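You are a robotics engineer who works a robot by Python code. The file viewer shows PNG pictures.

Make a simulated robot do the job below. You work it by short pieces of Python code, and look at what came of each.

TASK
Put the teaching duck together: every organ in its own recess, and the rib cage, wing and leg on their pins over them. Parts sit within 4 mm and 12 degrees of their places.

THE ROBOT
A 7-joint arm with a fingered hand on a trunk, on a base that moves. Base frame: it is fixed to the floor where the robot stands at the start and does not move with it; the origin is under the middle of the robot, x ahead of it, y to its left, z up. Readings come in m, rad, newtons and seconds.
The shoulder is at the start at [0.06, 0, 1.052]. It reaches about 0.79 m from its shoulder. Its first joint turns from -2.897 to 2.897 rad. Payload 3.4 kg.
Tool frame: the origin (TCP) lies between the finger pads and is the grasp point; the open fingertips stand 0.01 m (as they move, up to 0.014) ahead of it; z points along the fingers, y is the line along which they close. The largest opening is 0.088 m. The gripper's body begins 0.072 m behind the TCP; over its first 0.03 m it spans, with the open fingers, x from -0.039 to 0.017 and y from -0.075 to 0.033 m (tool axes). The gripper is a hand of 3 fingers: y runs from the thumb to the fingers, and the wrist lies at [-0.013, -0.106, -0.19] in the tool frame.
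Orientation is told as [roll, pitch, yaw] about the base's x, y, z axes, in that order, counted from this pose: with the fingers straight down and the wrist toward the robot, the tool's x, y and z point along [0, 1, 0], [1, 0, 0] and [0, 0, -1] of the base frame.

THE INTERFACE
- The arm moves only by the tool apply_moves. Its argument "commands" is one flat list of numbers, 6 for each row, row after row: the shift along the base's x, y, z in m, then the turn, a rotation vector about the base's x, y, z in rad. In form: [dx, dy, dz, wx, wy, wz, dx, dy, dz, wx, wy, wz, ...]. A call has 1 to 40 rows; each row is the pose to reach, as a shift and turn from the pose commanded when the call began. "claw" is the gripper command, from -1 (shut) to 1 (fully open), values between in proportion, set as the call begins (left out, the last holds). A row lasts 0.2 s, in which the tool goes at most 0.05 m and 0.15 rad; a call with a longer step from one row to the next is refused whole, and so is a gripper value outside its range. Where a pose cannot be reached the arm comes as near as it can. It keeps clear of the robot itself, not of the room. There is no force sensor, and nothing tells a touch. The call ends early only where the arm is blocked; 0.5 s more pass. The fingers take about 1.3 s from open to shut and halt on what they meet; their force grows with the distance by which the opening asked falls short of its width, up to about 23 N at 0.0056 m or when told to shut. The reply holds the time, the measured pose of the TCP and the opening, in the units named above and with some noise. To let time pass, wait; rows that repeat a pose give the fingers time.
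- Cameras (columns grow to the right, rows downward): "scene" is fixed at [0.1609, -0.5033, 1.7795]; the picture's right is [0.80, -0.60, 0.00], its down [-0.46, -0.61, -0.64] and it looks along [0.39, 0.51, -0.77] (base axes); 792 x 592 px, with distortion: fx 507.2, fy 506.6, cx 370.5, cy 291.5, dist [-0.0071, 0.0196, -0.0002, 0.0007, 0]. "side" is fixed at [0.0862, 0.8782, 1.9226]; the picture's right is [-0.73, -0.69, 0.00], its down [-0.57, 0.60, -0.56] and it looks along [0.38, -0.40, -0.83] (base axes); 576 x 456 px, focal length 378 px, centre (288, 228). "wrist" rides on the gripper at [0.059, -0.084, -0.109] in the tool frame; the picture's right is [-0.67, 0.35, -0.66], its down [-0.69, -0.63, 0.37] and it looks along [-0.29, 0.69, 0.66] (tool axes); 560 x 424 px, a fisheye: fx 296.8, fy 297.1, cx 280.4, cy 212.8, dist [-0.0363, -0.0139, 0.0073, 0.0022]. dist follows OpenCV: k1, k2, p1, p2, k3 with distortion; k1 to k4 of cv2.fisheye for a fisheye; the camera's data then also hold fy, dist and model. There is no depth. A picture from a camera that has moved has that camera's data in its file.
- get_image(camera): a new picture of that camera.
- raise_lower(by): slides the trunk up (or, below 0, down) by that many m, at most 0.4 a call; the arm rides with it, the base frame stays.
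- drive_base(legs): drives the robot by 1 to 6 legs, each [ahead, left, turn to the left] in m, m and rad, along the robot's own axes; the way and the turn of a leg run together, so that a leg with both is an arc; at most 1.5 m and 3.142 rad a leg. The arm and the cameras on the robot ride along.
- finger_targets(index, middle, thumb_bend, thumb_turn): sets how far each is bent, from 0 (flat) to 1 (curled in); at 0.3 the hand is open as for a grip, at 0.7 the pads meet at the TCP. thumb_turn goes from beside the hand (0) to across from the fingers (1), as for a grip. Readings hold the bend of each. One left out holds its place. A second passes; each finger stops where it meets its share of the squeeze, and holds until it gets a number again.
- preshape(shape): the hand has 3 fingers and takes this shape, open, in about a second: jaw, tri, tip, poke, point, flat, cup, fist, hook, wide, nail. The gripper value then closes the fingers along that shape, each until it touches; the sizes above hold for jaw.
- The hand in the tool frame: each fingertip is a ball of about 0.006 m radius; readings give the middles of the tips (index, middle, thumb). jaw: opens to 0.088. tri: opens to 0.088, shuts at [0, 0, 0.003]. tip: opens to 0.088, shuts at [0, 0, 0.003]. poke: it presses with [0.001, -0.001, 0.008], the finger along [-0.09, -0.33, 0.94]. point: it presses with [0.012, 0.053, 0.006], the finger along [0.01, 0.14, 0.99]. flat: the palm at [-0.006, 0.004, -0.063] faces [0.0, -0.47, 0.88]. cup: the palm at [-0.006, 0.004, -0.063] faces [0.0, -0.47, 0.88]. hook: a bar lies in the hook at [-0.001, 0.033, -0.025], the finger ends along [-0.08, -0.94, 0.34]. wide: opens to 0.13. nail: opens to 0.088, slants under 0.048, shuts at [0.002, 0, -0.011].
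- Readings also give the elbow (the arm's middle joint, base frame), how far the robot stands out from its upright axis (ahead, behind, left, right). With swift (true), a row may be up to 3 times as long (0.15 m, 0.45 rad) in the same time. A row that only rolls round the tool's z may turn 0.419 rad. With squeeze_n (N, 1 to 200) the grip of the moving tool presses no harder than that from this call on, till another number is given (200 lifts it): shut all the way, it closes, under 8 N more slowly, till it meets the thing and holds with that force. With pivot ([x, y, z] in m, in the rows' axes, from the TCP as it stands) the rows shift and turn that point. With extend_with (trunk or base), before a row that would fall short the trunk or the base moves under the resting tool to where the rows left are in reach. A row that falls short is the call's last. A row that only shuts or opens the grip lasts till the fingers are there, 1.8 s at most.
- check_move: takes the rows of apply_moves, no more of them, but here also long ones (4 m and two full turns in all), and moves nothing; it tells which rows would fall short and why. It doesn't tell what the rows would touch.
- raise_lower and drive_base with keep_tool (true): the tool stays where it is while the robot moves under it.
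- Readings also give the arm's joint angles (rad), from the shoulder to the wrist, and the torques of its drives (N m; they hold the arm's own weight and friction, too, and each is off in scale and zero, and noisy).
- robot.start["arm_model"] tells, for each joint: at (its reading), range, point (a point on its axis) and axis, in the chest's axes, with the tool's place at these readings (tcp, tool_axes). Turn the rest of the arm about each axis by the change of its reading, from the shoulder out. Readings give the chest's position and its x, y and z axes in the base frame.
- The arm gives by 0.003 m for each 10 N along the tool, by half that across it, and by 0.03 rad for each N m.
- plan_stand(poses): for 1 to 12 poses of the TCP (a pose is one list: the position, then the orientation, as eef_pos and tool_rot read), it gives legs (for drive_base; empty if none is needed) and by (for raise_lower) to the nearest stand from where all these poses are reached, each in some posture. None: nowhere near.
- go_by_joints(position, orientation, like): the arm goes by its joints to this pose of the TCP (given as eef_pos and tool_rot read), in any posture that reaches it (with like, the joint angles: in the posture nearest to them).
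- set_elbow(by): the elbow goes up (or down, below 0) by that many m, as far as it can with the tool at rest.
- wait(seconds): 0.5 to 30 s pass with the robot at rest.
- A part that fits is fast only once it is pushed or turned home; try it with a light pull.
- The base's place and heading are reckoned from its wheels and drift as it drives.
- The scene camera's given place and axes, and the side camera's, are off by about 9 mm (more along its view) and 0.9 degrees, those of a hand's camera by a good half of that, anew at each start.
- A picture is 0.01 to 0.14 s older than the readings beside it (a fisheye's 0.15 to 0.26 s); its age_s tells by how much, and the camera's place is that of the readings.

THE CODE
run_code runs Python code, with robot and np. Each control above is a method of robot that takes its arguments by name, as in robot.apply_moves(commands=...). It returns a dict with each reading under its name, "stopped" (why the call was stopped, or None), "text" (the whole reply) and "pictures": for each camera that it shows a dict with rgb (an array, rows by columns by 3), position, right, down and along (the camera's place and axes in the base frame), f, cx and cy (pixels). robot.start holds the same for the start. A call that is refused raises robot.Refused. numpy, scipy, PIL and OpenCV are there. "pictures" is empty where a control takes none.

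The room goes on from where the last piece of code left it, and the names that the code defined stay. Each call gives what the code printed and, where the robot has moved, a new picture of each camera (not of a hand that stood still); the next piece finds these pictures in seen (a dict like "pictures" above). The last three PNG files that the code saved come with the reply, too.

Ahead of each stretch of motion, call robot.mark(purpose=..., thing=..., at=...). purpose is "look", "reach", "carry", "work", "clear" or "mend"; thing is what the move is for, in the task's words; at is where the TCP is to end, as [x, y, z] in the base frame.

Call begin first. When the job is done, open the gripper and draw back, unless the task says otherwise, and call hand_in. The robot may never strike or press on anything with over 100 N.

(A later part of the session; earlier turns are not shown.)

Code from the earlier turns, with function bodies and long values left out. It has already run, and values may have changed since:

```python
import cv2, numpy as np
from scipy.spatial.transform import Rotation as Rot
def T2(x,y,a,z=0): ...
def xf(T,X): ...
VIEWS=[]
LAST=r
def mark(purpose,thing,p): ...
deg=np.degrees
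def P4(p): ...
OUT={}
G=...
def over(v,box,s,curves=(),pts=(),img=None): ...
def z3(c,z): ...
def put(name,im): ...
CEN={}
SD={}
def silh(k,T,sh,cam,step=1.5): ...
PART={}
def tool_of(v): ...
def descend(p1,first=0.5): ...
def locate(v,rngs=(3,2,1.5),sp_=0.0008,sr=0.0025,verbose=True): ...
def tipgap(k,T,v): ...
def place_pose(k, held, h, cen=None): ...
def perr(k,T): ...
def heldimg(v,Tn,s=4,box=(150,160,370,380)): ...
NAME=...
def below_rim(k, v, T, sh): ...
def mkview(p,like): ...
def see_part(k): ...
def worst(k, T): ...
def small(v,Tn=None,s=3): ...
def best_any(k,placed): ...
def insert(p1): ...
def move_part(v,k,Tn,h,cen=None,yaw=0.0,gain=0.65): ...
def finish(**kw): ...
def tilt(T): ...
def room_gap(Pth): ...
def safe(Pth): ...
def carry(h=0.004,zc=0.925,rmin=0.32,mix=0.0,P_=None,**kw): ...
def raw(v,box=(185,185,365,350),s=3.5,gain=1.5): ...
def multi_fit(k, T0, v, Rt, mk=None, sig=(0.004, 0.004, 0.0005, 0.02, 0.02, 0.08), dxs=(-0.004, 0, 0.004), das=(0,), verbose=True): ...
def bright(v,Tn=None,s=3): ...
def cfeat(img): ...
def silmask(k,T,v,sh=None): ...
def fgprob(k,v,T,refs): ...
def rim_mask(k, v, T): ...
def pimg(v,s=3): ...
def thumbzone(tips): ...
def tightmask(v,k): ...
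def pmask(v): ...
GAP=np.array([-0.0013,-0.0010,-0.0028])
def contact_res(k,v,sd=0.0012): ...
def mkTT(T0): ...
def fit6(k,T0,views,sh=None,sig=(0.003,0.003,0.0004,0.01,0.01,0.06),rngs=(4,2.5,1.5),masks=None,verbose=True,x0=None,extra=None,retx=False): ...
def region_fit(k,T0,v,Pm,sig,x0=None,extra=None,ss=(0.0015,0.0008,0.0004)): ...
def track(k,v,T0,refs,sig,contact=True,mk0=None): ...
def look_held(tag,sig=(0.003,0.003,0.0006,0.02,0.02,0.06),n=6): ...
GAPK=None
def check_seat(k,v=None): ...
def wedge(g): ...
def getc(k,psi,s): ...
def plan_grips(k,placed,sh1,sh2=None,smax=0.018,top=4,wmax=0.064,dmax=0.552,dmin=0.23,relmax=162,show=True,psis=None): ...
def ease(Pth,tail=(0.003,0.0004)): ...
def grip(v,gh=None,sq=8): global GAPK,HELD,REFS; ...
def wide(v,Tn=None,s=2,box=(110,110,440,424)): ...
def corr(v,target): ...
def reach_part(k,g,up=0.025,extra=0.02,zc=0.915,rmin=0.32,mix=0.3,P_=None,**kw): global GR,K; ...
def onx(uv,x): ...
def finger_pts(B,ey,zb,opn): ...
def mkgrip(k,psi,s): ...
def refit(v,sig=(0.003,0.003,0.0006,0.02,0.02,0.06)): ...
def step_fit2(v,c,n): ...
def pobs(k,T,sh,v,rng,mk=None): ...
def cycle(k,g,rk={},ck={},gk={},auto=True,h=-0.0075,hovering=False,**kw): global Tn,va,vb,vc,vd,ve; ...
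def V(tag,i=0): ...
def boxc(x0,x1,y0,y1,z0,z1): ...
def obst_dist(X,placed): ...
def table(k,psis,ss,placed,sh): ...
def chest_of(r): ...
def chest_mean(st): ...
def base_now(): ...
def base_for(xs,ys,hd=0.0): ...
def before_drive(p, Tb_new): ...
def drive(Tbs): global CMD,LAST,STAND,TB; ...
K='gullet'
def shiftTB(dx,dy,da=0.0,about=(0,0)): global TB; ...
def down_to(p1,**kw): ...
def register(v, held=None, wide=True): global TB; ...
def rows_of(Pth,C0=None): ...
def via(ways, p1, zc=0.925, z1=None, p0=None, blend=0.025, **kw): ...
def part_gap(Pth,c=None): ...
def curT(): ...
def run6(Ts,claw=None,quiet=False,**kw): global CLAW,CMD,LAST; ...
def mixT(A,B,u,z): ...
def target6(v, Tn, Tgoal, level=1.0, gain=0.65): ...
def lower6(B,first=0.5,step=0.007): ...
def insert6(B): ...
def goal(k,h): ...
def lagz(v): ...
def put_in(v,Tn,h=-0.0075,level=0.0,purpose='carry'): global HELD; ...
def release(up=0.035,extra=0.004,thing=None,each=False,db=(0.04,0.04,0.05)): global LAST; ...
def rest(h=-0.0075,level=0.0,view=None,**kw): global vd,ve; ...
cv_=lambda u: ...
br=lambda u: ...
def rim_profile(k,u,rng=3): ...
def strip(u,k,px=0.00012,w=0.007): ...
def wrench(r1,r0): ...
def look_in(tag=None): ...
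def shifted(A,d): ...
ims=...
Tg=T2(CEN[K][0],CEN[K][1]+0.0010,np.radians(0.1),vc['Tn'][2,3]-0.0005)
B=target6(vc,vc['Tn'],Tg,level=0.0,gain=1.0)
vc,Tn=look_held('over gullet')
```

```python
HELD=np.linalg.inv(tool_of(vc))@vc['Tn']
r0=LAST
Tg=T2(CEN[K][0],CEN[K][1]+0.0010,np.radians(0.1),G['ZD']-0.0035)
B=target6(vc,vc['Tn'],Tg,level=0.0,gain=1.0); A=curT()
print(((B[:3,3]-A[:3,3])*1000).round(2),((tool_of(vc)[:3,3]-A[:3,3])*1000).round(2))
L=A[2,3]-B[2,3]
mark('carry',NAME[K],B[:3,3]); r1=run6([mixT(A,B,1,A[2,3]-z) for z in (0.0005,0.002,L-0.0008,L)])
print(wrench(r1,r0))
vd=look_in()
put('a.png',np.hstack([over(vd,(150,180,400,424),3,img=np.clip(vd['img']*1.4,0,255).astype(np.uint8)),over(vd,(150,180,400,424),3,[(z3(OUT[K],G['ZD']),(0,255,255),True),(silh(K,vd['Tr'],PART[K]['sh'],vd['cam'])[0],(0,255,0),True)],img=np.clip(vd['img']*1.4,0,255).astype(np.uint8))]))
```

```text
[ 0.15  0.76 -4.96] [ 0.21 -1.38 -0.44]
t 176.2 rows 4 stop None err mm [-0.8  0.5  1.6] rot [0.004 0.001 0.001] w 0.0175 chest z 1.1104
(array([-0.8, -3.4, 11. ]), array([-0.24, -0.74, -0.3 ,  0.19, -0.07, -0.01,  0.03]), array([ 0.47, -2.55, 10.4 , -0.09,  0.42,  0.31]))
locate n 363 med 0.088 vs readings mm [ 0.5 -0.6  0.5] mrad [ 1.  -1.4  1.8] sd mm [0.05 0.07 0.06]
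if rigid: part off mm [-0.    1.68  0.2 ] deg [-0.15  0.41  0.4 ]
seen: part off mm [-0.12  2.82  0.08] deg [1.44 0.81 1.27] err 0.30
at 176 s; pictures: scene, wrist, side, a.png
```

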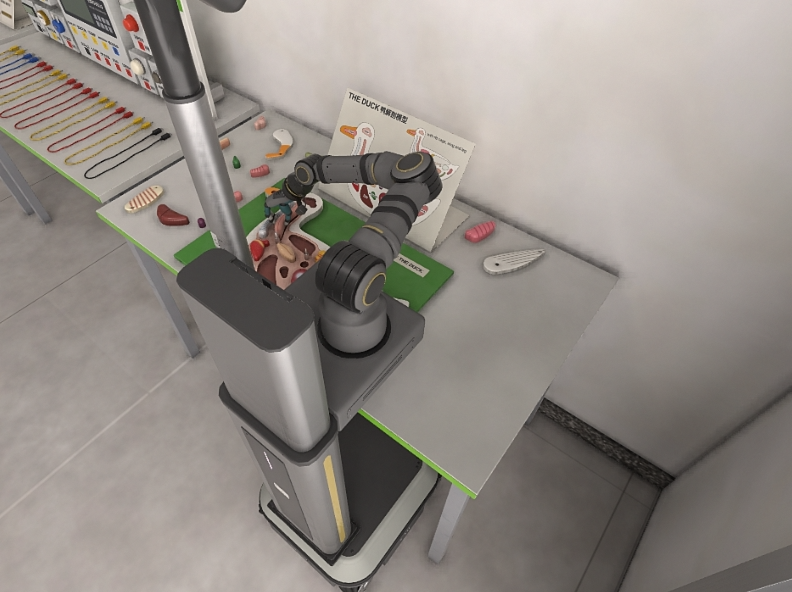

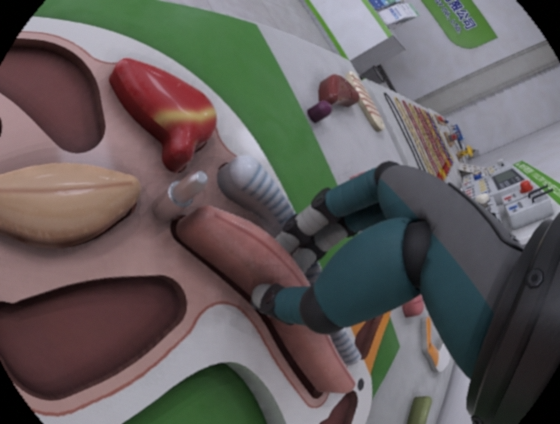

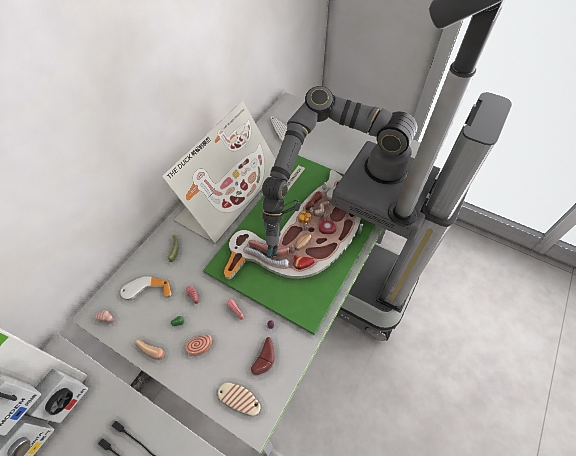

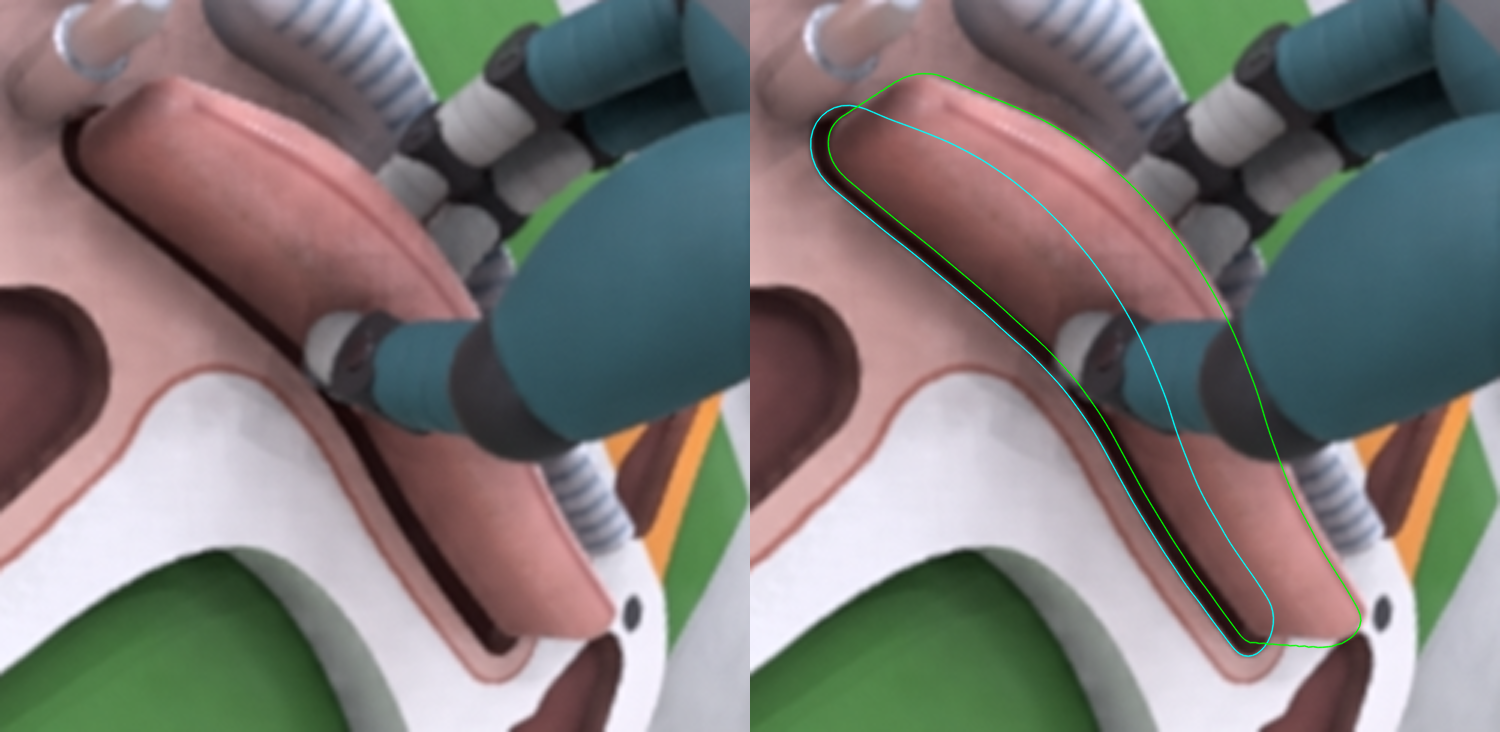

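```python
A=curT(); pc=vd['Tr'][:3,3]
def about(A,pc,d,dyaw):
    R=Rot.from_rotvec([0,0,np.radians(dyaw)]).as_matrix(); T=A.copy(); T[:3,:3]=R@A[:3,:3]; T[:3,3]=pc+R@(A[:3,3]-pc)+d; return T
Ts=[about(A,pc,[0,-0.0004,0.0022],-0.1),about(A,pc,[0,-0.0011,0.0022],-0.4),about(A,pc,[0,-0.0015,0.0018],-0.6),about(A,pc,[0,-0.0015,0.0012],-0.6)]
mark('mend',NAME[K],Ts[-1][:3,3]); r2=run6(Ts)
print(wrench(r2,r0))
vd=look_in()
def two(v,T,box=(150,180,400,424),s=3): 
    g=np.clip(v['img']*1.4,0,255).astype(np.uint8); return np.hstack([over(v,box,s,img=g),over(v,box,s,[(z3(OUT[K],G['ZD']),(0,255,255),True),(silh(K,T,PART[K]['sh'],v['cam'])[0],(0,255,0),True)],img=g)])
put('a.png',two(vd,vd['Tr']))
```

```text
t 177.0 rows 4 stop None err mm [-1.2 -0.   1.8] rot [0.007 0.001 0.002] w 0.0175 chest z 1.1103
(array([-0.6,  0.7,  4.5]), array([ 0.02, -0.73, -0.32,  0.29, -0.11, -0.03,  0.05]), array([ 1.22,  2.95,  3.75, -0.34,  0.6 ,  0.51]))
locate n 358 med 0.081 vs readings mm [ 0.7 -0.8 -0.5] mrad [ 1.4 -0.8  2.7] sd mm [0.05 0.07 0.06]
if rigid: part off mm [ 0.13  0.64 -0.05] deg [-0.02  0.38 -0.03]
seen: part off mm [0.11 2.11 0.07] deg [2.78 0.79 1.88] err 0.35
at 177 s; pictures: scene, wrist, side, a.png
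```

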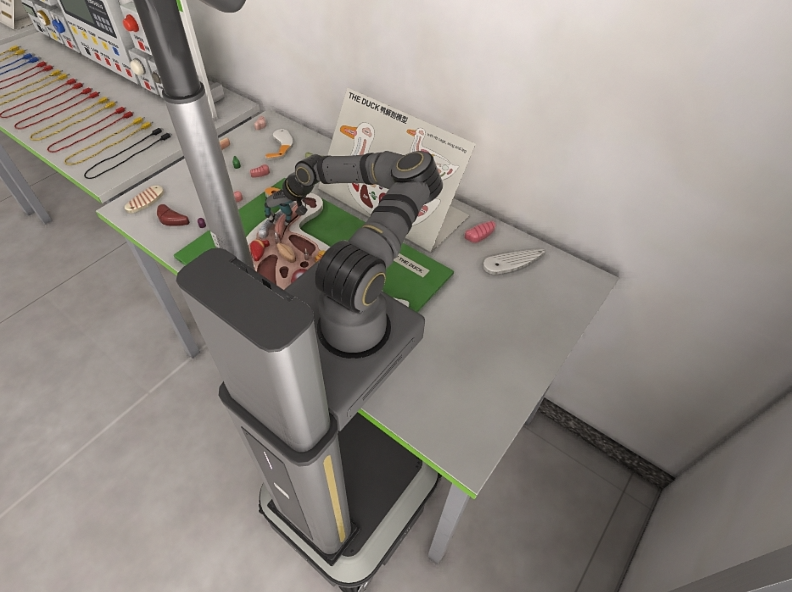

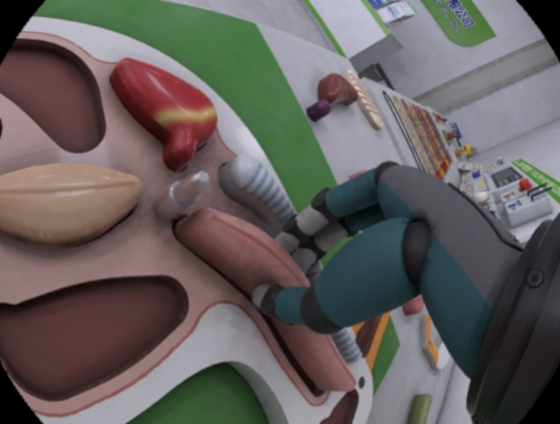

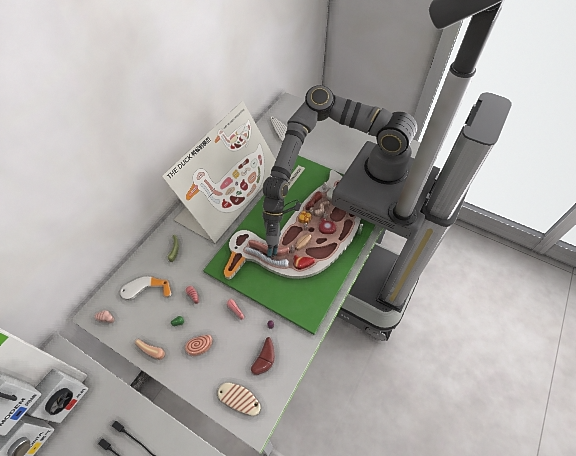

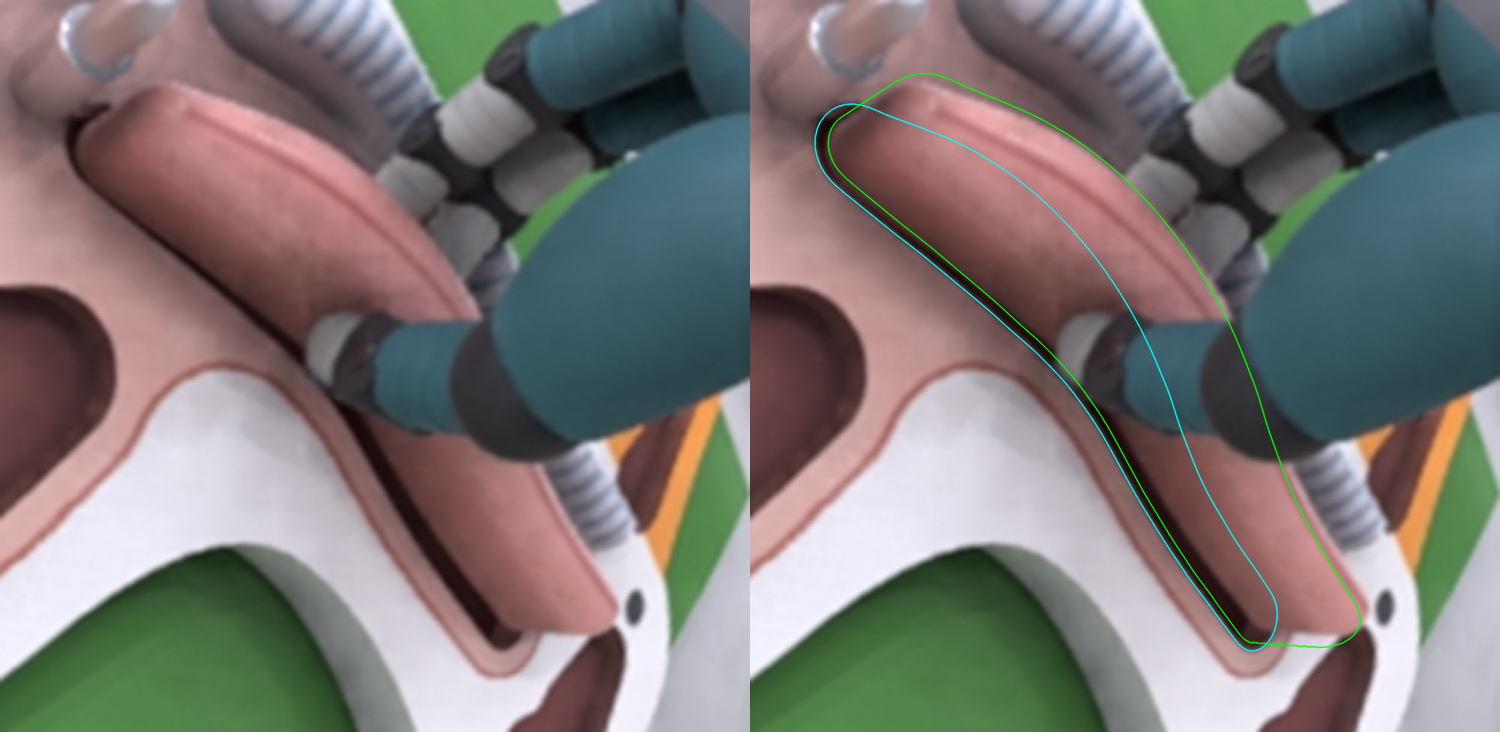

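```python
A=curT()
Ts=[shifted(A,[0,0,0.002]),shifted(A,[0,0,0.004]),shifted(A,[0,0,0.0043]),shifted(A,[0,0,0.0043])]
mark('mend',NAME[K],Ts[-1][:3,3]); r3=run6(Ts)
HELD=np.linalg.inv(tool_of(vd))@mixT(vd['Tr'],vd['Tn'],0.5,vd['Tn'][2,3])
vc,Tn=look_held('over gullet',sig=(0.003,0.003,0.001,0.04,0.04,0.06))
print('arm off',((tool_of(vc)[:3,3]-curT()[:3,3])*1000).round(2),deg(Rot.from_matrix(tool_of(vc)[:3,:3]@curT()[:3,:3].T).as_rotvec()).round(2))
put('a.png',two(vc,Tn))
```

```text
t 177.9 rows 4 stop None err mm [-1.1 -0.  -0.9] rot [0.004 0.001 0.002] w 0.0165 chest z 1.1094
fit6 gullet d mm [-0.01  0.76 -0.19] deg [-0.85 -0.9   1.36] err 0.34 n 291 sd [0.08 0.18 0.2  0.34 0.22 0.14]
locate n 392 med 0.090 vs readings mm [ 1.2 -0.8 -0.6] mrad [ 1.1 -2.2  2.2] sd mm [0.05 0.07 0.06]
in hand moved mm [-0.4  0.4  0.2] deg [ 1.  -0.4 -1.4] err 0.34 share 0.79 tips [-0.9 -0.8 -2.4] [14.4 14.8 14.3]
part off mm [0.84 1.78 1.01] deg [ 0.35 -0.29  2.27] worst 4.5
 region: part off mm [0.31 3.49 0.04] deg [3.65 0.98 2.14]
arm off [ 0.78 -0.49 -1.36] [ 0.27 -0.08  0.31]
at 178 s; pictures: scene, wrist, side, a.png
```

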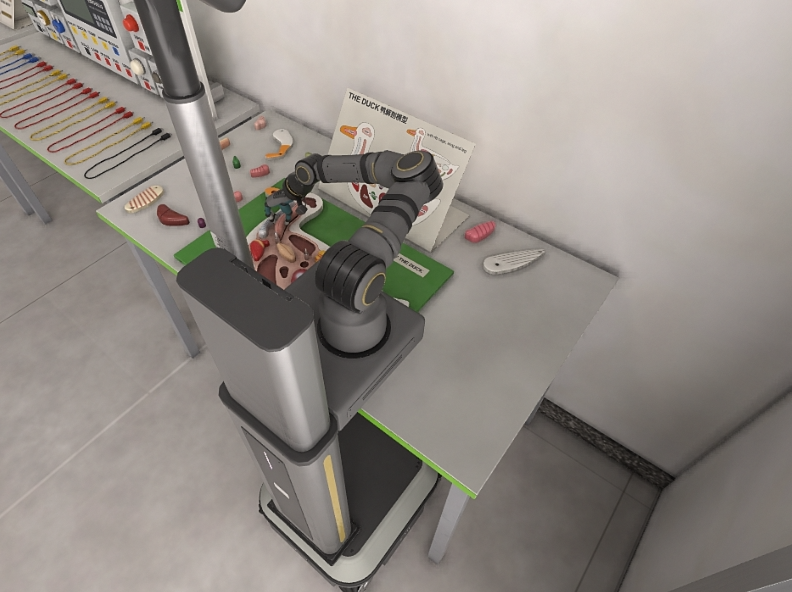

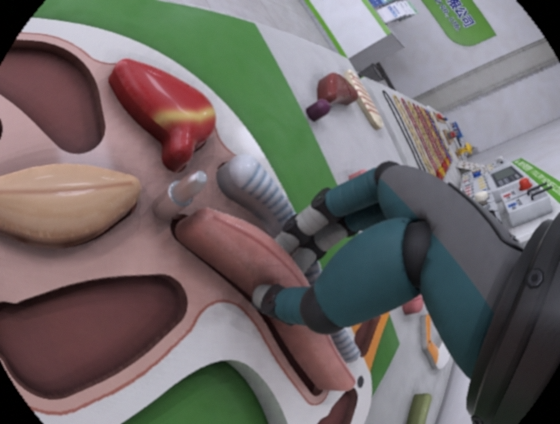

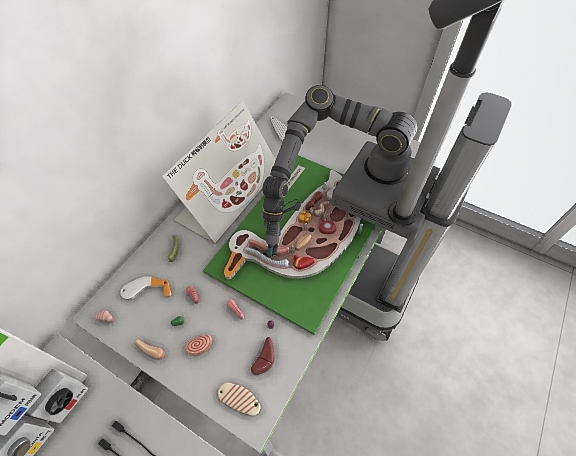

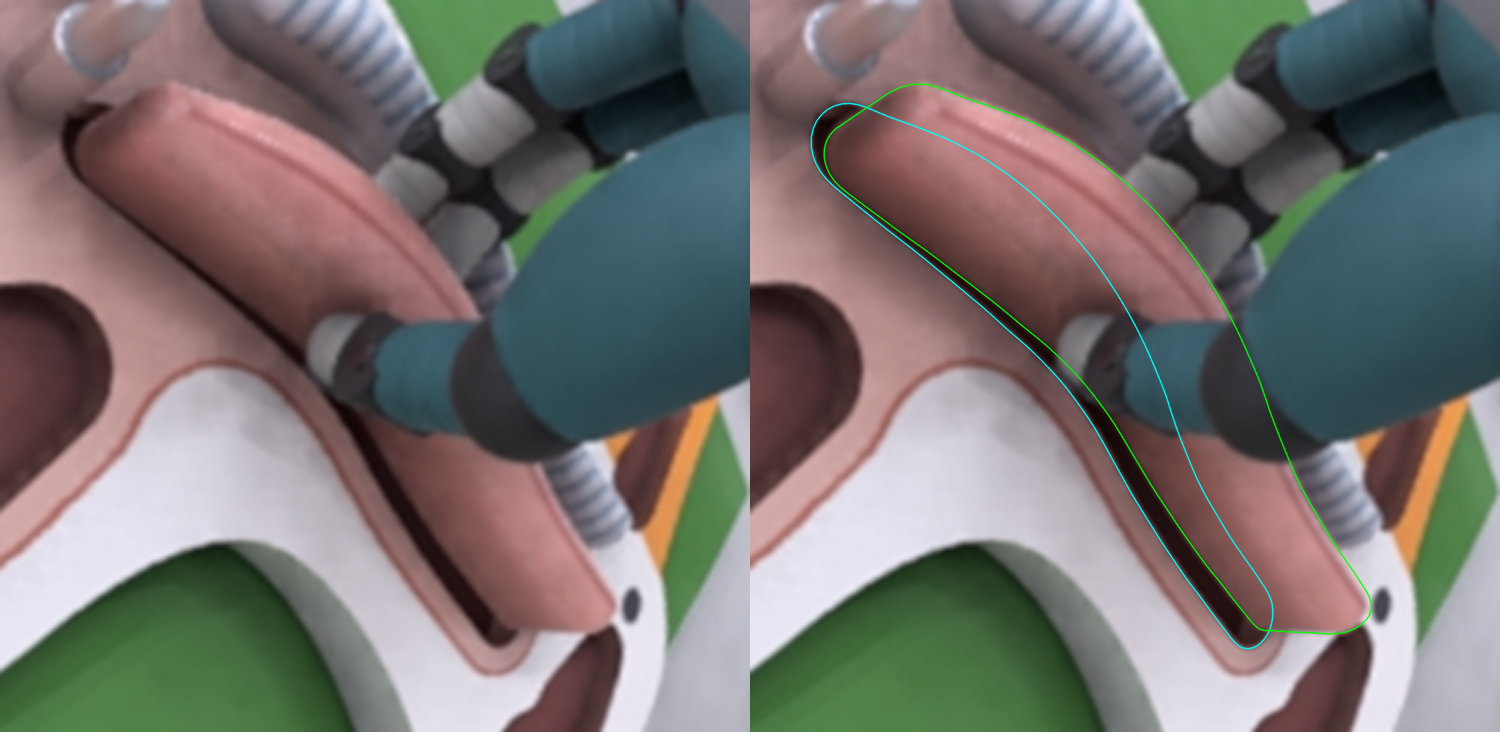

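```python
HELD=np.linalg.inv(tool_of(vc))@vc['Tn']
Tg=T2(CEN[K][0],CEN[K][1]+0.0003,0,G['ZD']+0.0015)
B=target6(vc,vc['Tn'],Tg,level=0.0,gain=1.0); A=curT()
print(((B[:3,3]-A[:3,3])*1000).round(2))
mark('mend',NAME[K],B[:3,3]); r3=run6([mixT(A,B,0.6,B[2,3]+0.0008),mixT(A,B,1,B[2,3]+0.0003),B,B])
vc,Tn=look_held('over gullet',sig=(0.003,0.003,0.001,0.03,0.03,0.06))
print('arm off',((tool_of(vc)[:3,3]-curT()[:3,3])*1000).round(2),deg(Rot.from_matrix(tool_of(vc)[:3,:3]@curT()[:3,:3].T).as_rotvec()).round(2))
put('a.png',two(vc,Tn))
```

```text
[-0.71 -0.88  0.49]
t 178.8 rows 4 stop None err mm [ 0.4 -0.7  0.5] rot [-0.001 -0.     0.002] w 0.0166 chest z 1.1095
fit6 gullet d mm [-0.4   0.34 -0.48] deg [-0.46 -0.47 -2.38] err 0.25 n 303 sd [0.08 0.16 0.19 0.31 0.22 0.13]
locate n 364 med 0.083 vs readings mm [ 0.4  0.3 -0.4] mrad [ 2.8 -1.   5.6] sd mm [0.05 0.07 0.06]
in hand moved mm [0.2 0.3 0.5] deg [ 0.8 -0.3  2.3] err 0.25 share 0.91 tips [-1.9 -1.6 -3. ] [15.1 15.5 14.1]
part off mm [-0.14 -0.07  2.4 ] deg [-0.28 -0.74 -2.26] worst 2.7
 region: part off mm [-0.1  0.2  2. ] deg [-0.41  0.43 -1.88]
arm off [ 0.92 -1.06  0.02] [ 0.11 -0.05  0.43]
at 179 s; pictures: scene, wrist, side, a.png
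```

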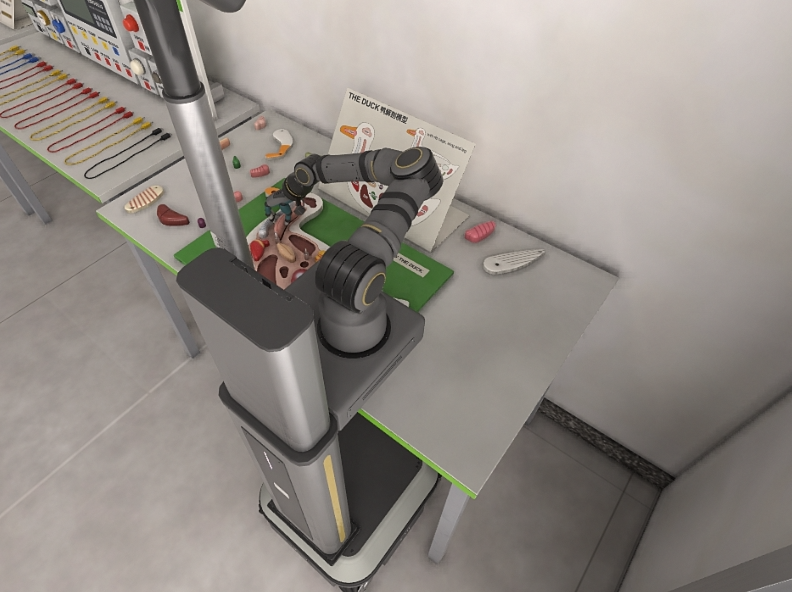

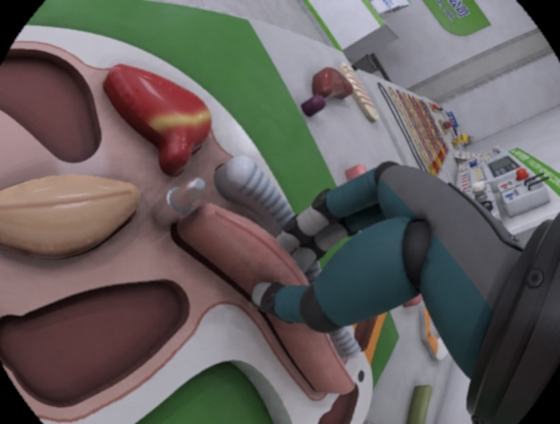

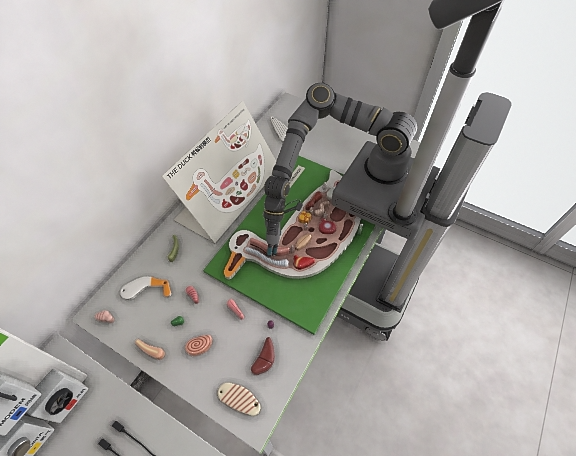

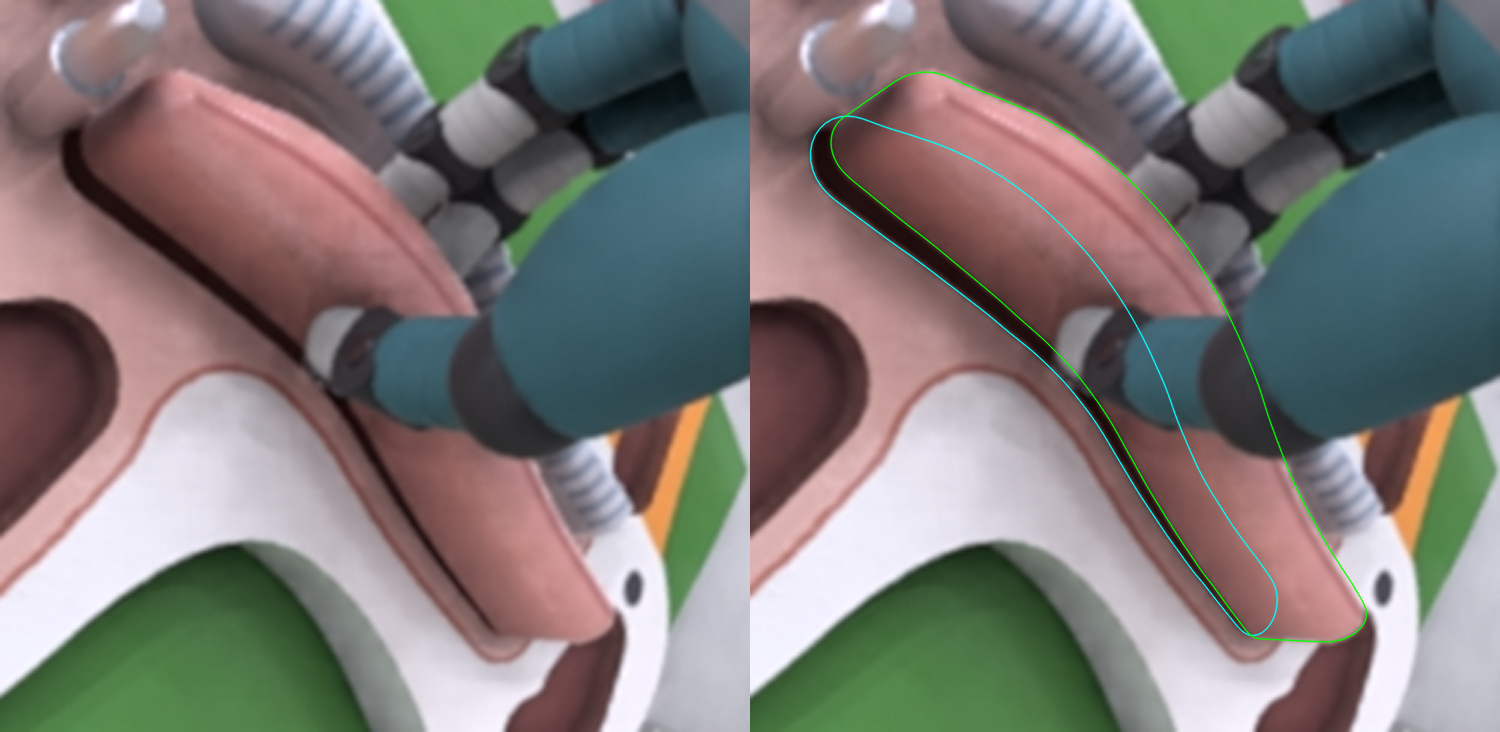

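```python
HELD=np.linalg.inv(tool_of(vc))@vc['Tn']
Tg=T2(CEN[K][0],CEN[K][1]+0.0001,0,G['ZD']+0.002)
B=target6(vc,vc['Tn'],Tg,level=0.0,gain=0.8); A=curT()
print(((B[:3,3]-A[:3,3])*1000).round(2))
mark('mend',NAME[K],B[:3,3]); r3=run6([mixT(A,B,0.7,A[2,3]),B,B])
vc,Tn=look_held('over gullet',sig=(0.003,0.003,0.001,0.03,0.03,0.06))
print('arm off',((tool_of(vc)[:3,3]-curT()[:3,3])*1000).round(2),deg(Rot.from_matrix(tool_of(vc)[:3,:3]@curT()[:3,:3].T).as_rotvec()).round(2))
put('a.png',two(vc,Tn))
```

```text
[ 0.2  -0.63 -0.4 ]
t 179.5 rows 3 stop None err mm [ 0.  -0.8  0. ] rot [-0.001 -0.    -0.005] w 0.0166 chest z 1.1095
fit6 gullet d mm [-0.04 -0.36  0.19] deg [0.05 0.38 0.07] err 0.25 n 305 sd [0.08 0.16 0.19 0.32 0.21 0.12]
locate n 369 med 0.089 vs readings mm [0.2 0.2 0.1] mrad [ 2.  -1.4 -5.6] sd mm [0.05 0.07 0.06]
in hand moved mm [ 0.3 -0.3 -0.2] deg [-0.2  0.3 -0.1] err 0.25 share 0.88 tips [-1.6 -1.2 -3.3] [14.7 15.2 13.9]
part off mm [-0.14 -0.39  2.36] deg [-0.3  -0.36 -0.9 ] worst 1.4
 region: part off mm [0.05 0.91 1.36] deg [ 0.35  0.27 -0.67]
arm off [ 0.79 -0.71  0.18] [ 0.04 -0.05 -0.55]
at 180 s; pictures: scene, wrist, side, a.png
```

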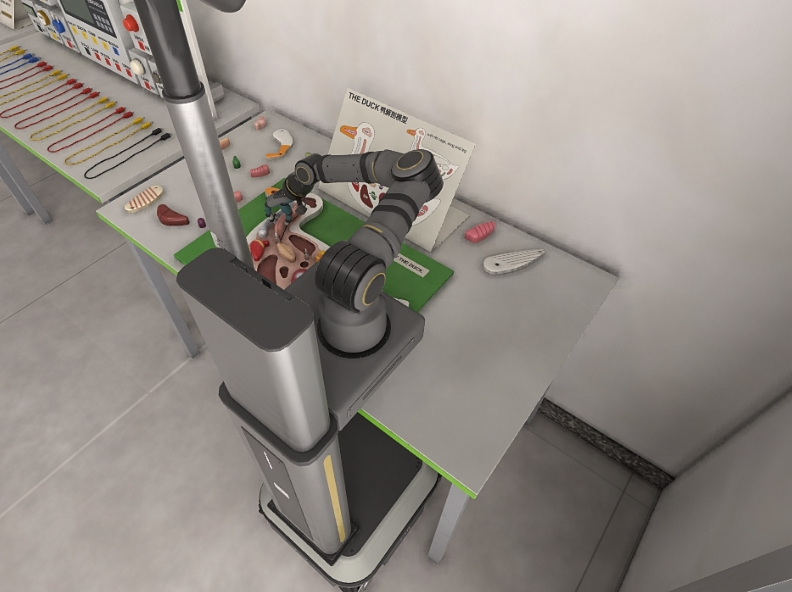

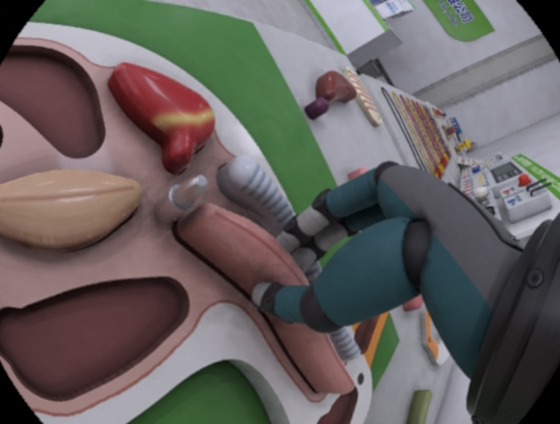

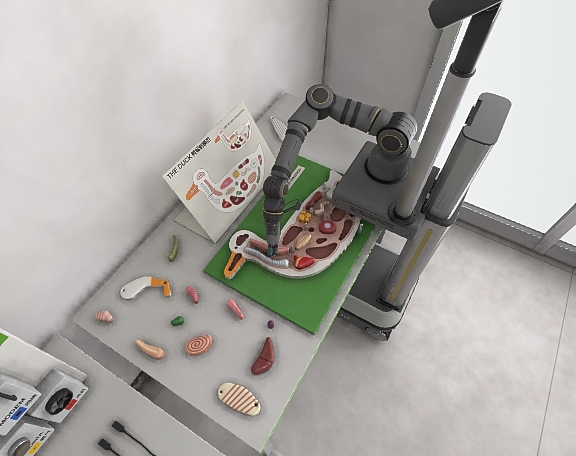

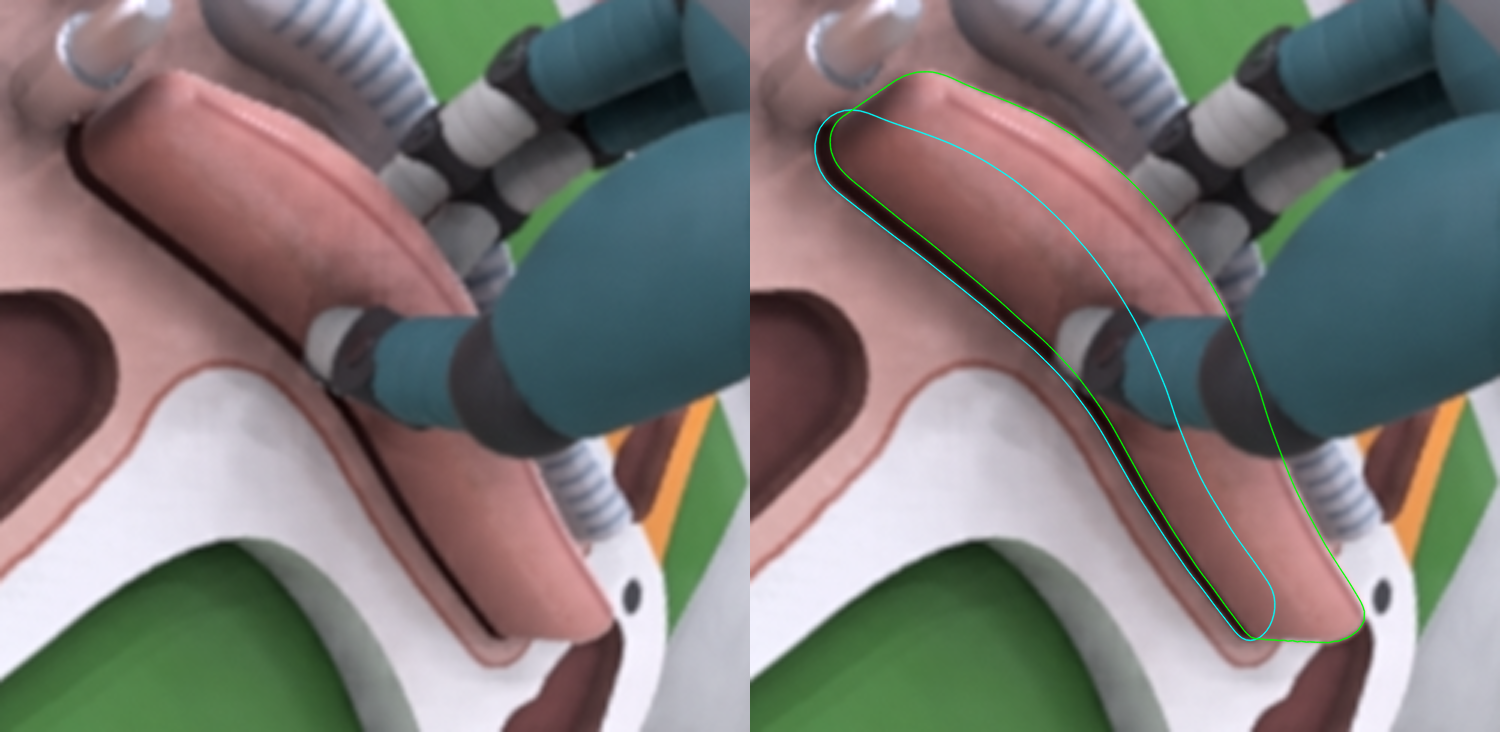

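```python
for i in range(49,len(VIEWS)):
    v=VIEWS[i]; P=xf(tool_of(v),v['tips']); r=v['read']
    print(i,v['tag'],'tips tool y',(v['tips'][:,1]*1000).round(1),'z',(v['tips'][:,2]*1000).round(1),'| x',P[:,0].round(4),'y',P[:,1].round(4),'h',((P[:,2]-G['ZD'])*1000).round(1),'to trachea',(SD['trachea'](P[:,:2]-CEN['trachea'])*1000).round(1), r.get('bend'))
print(deg(Rot.from_matrix(tool_of(vc)[:3,:3]@P4([0,0,0,2.0081])[:3,:3].T).as_rotvec()))
```

```text
49 grip gullet tips tool y [ 15.5  13.2 -14. ] z [3.5 2.6 2.2] | x [0.5947 0.5798 0.5861] y [-0.5872 -0.5868 -0.5585] h [-17.6 -16.7 -16.4] to trachea [795.9 791.5 766. ] [0.61, 0.63, 0.62, 1.0]
50 over gullet high tips tool y [ 15.2  12.8 -15.5] z [3.3 3.1 2.2] | x [0.2645 0.2773 0.2827] y [0.1512 0.1554 0.1261] h [41.7 41.9 42.6] to trachea [15.6 11.7 40.6] [0.63, 0.64, 0.63, 1.0]
51 over gullet tips tool y [ 15.2  12.8 -15.5] z [3.3 3.1 2.2] | x [0.2646 0.2775 0.281 ] y [0.1524 0.1557 0.1261] h [20.1 21.3 21.2] to trachea [14.4 11.4 40.7] [0.63, 0.64, 0.63, 1.0]
52 in gullet tips tool y [ 14.   12.4 -14.7] z [3.2 2.  3.3] | x [0.2642 0.2769 0.2796] y [0.1517 0.1558 0.1272] h [11.9 14.1 11.6] to trachea [15.  11.4 39.8] [0.63, 0.65, 0.62, 1.0]
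53 in gullet tips tool y [ 14.   11.9 -14.7] z [3.2 1.7 3.3] | x [0.2637 0.2779 0.2791] y [0.152  0.1563 0.1275] h [12.  14.5 11.8] to trachea [14.8 10.9 39.5] [0.63, 0.65, 0.62, 1.0]
54 over gullet tips tool y [ 14.   11.9 -14.7] z [3.2 1.7 3.3] | x [0.2635 0.2778 0.2789] y [0.1529 0.1572 0.1284] h [14.8 17.3 14.7] to trachea [13.8  9.9 38.6] [0.63, 0.65, 0.63, 1.0]
55 hover gullet again tips tool y [ 14.   11.9 -14.7] z [3.2 1.7 3.3] | x [0.2635 0.2778 0.2789] y [0.1529 0.1572 0.1284] h [14.8 17.3 14.7] to trachea [13.8  9.9 38.6] [0.63, 0.65, 0.63, 1.0]
56 over gullet tips tool y [ 14.   11.9 -14.7] z [3.2 1.7 3.3] | x [0.2636 0.2779 0.2791] y [0.1528 0.1571 0.1283] h [15.1 17.6 15. ] to trachea [14.  10.  38.7] [0.63, 0.65, 0.63, 1.0]
57 in gullet tips tool y [ 14.   13.8 -15.4] z [3.2 2.5 2.8] | x [0.2637 0.2754 0.2808] y [0.1541 0.1594 0.1296] h [13.8 15.5 14.4] to trachea [12.7  7.8 37.3] [0.63, 0.65, 0.62, 1.0]
58 in gullet tips tool y [ 14.   13.8 -15.4] z [3.2 2.5 2.8] | x [0.264  0.2757 0.2808] y [0.1532 0.1584 0.1286] h [13.6 15.2 14.1] to trachea [13.6  8.8 38.3] [0.63, 0.65, 0.62, 1.0]
59 over gullet tips tool y [ 14.8  13.3 -15.4] z [2.5 3.  2.8] | x [0.2644 0.2767 0.2813] y [0.154  0.158  0.1285] h [15.4 15.8 15.2] to trachea [12.8  9.2 38.3] [0.62, 0.64, 0.63, 1.0]
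60 over gullet tips tool y [ 14.9  13.3 -13.9] z [2.7 3.  3.5] | x [0.2648 0.2767 0.2795] y [0.1532 0.1565 0.1281] h [17.1 17.7 16.4] to trachea [13.6 10.7 38.9] [0.62, 0.64, 0.63, 1.0]
61 over gullet tips tool y [ 14.9  13.3 -13.9] z [2.7 3.  3.5] | x [0.2646 0.2764 0.2798] y [0.1527 0.1563 0.128 ] h [16.9 17.4 16.2] to trachea [14.1 10.9 39. ] [0.62, 0.64, 0.63, 1.0]
[ 1.8433 -3.5602 -0.8776]
at 180 s; pictures: none, as the robot has not moved
```

```python
HELD=np.linalg.inv(tool_of(vc))@vc['Tn']; r0=LAST
Tg=T2(CEN[K][0],CEN[K][1]-0.0001,np.radians(-0.1),G['ZD']-0.003)
B=target6(vc,vc['Tn'],Tg,level=0.0,gain=1.0); A=curT(); L=A[2,3]-B[2,3]
print(((B[:3,3]-A[:3,3])*1000).round(2))
mark('carry',NAME[K],B[:3,3]); r1=run6([mixT(A,B,1,A[2,3]-z) for z in (0.0003,0.0012,0.003,L-0.0005,L)])
print(wrench(r1,r0),r1['fingertips'])
vd=look_in()
print('arm off',((tool_of(vd)[:3,3]-curT()[:3,3])*1000).round(2),deg(Rot.from_matrix(tool_of(vd)[:3,:3]@curT()[:3,:3].T).as_rotvec()).round(2))
put('a.png',two(vd,vd['Tr']))
```

```text
[ 0.09  0.08 -5.36]
t 181.0 rows 5 stop None err mm [-1.2 -0.7  1. ] rot [ 0.003 -0.001  0.   ] w 0.0166 chest z 1.1095
(array([-0.5, -1.1,  5.4]), array([ 0.27, -0.23, -0.22,  0.15, -0.04, -0.03,  0.03]), array([ 0.25,  0.8 ,  5.12, -0.34,  0.26,  0.27])) [[0.0036, 0.0149, 0.0027], [-0.0086, 0.0133, 0.003], [0.001, -0.015, 0.0032]]
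locate n 383 med 0.083 vs readings mm [ 0.6 -0.6  0.3] mrad [-0.7 -0.2  1.5] sd mm [0.05 0.07 0.06]
if rigid: part off mm [-0.46 -0.33 -1.65] deg [-0.21 -0.32  0.52]
seen: part off mm [-0.76 -0.23 -2.02] deg [0.95 0.68 0.06] err 0.30
arm off [ 0.31 -1.12  1.55] [ 0.12 -0.    0.07]
at 181 s; pictures: scene, wrist, side, a.png
```

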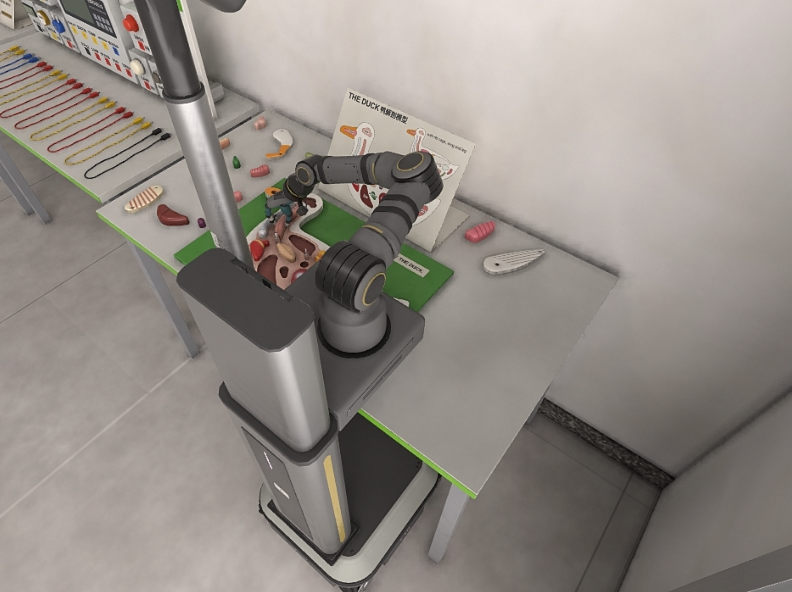

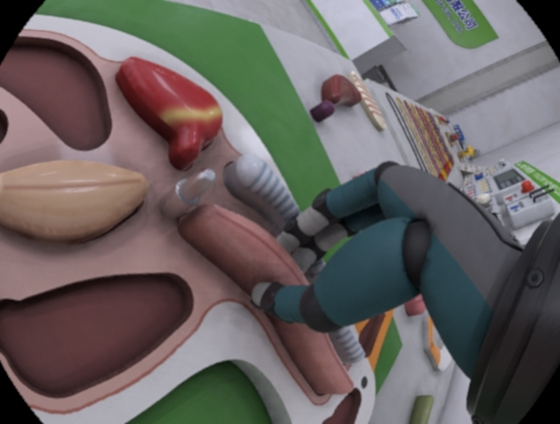

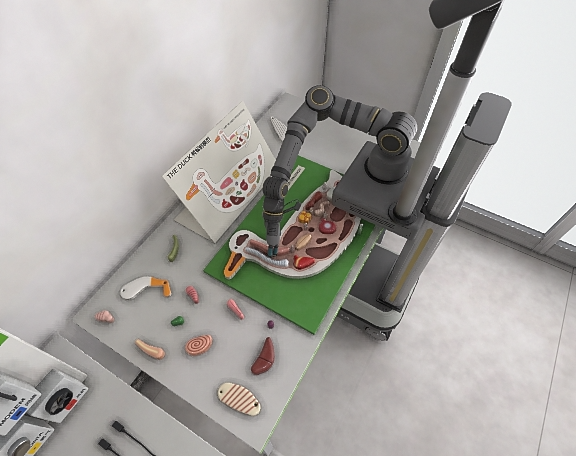

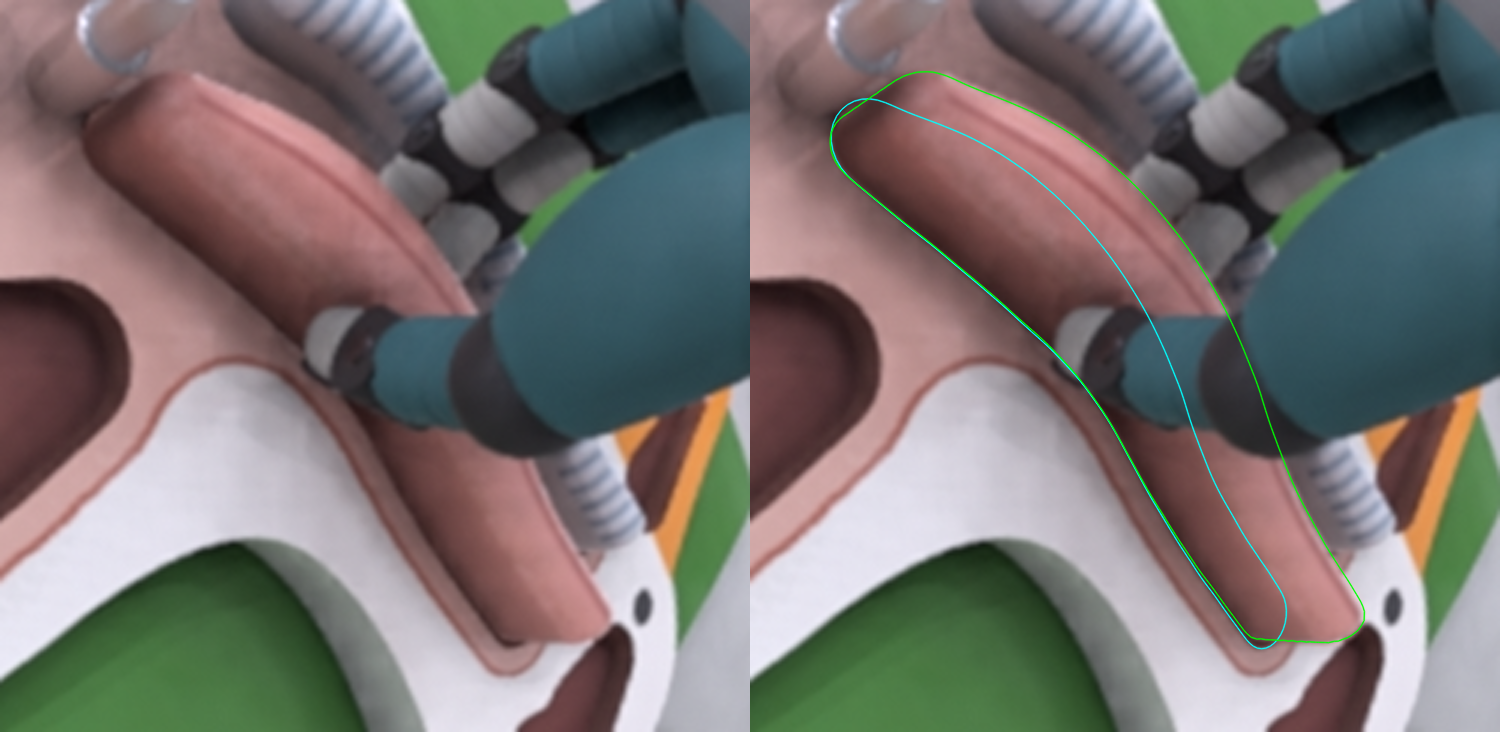

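```python
A=curT(); r0=LAST
Ts=[shifted(A,[0.0002,0.0002,-z]) for z in (0.002,0.004,0.0048,0.005)]
mark('carry',NAME[K],Ts[-1][:3,3]); r1=run6(Ts)
print(wrench(r1,r0),r1['fingertips'])
vd=look_in()
print('arm off',((tool_of(vd)[:3,3]-curT()[:3,3])*1000).round(2),deg(Rot.from_matrix(tool_of(vd)[:3,:3]@curT()[:3,:3].T).as_rotvec()).round(2))
put('a.png',two(vd,vd['Tr']))
```

```text
t 181.9 rows 4 stop None err mm [-1.1 -0.5  6.3] rot [0.015 0.005 0.002] w 0.0166 chest z 1.11
(array([-0.5, -0.2, 10.8]), array([-0.17, -0.55, -0.06,  0.23, -0.12, -0.01,  0.05]), array([ 1.17,  0.87, 10.01, -0.1 ,  0.59,  0.44])) [[0.0036, 0.0149, 0.0027], [-0.009, 0.0123, 0.002], [0.001, -0.015, 0.0032]]
locate n 373 med 0.080 vs readings mm [ 0.6 -1.   0.1] mrad [-1.1 -1.6  0.4] sd mm [0.05 0.06 0.06]
if rigid: part off mm [-0.38  0.02 -2.62] deg [ 0.45 -0.32  0.56]
seen: part off mm [-0.51  0.03 -3.  ] deg [ 2.61 -0.03 -0.69] err 0.31
arm off [ 0.19 -1.19  5.62] [ 0.79 -0.01  0.11]
at 182 s; pictures: scene, wrist, side, a.png
```

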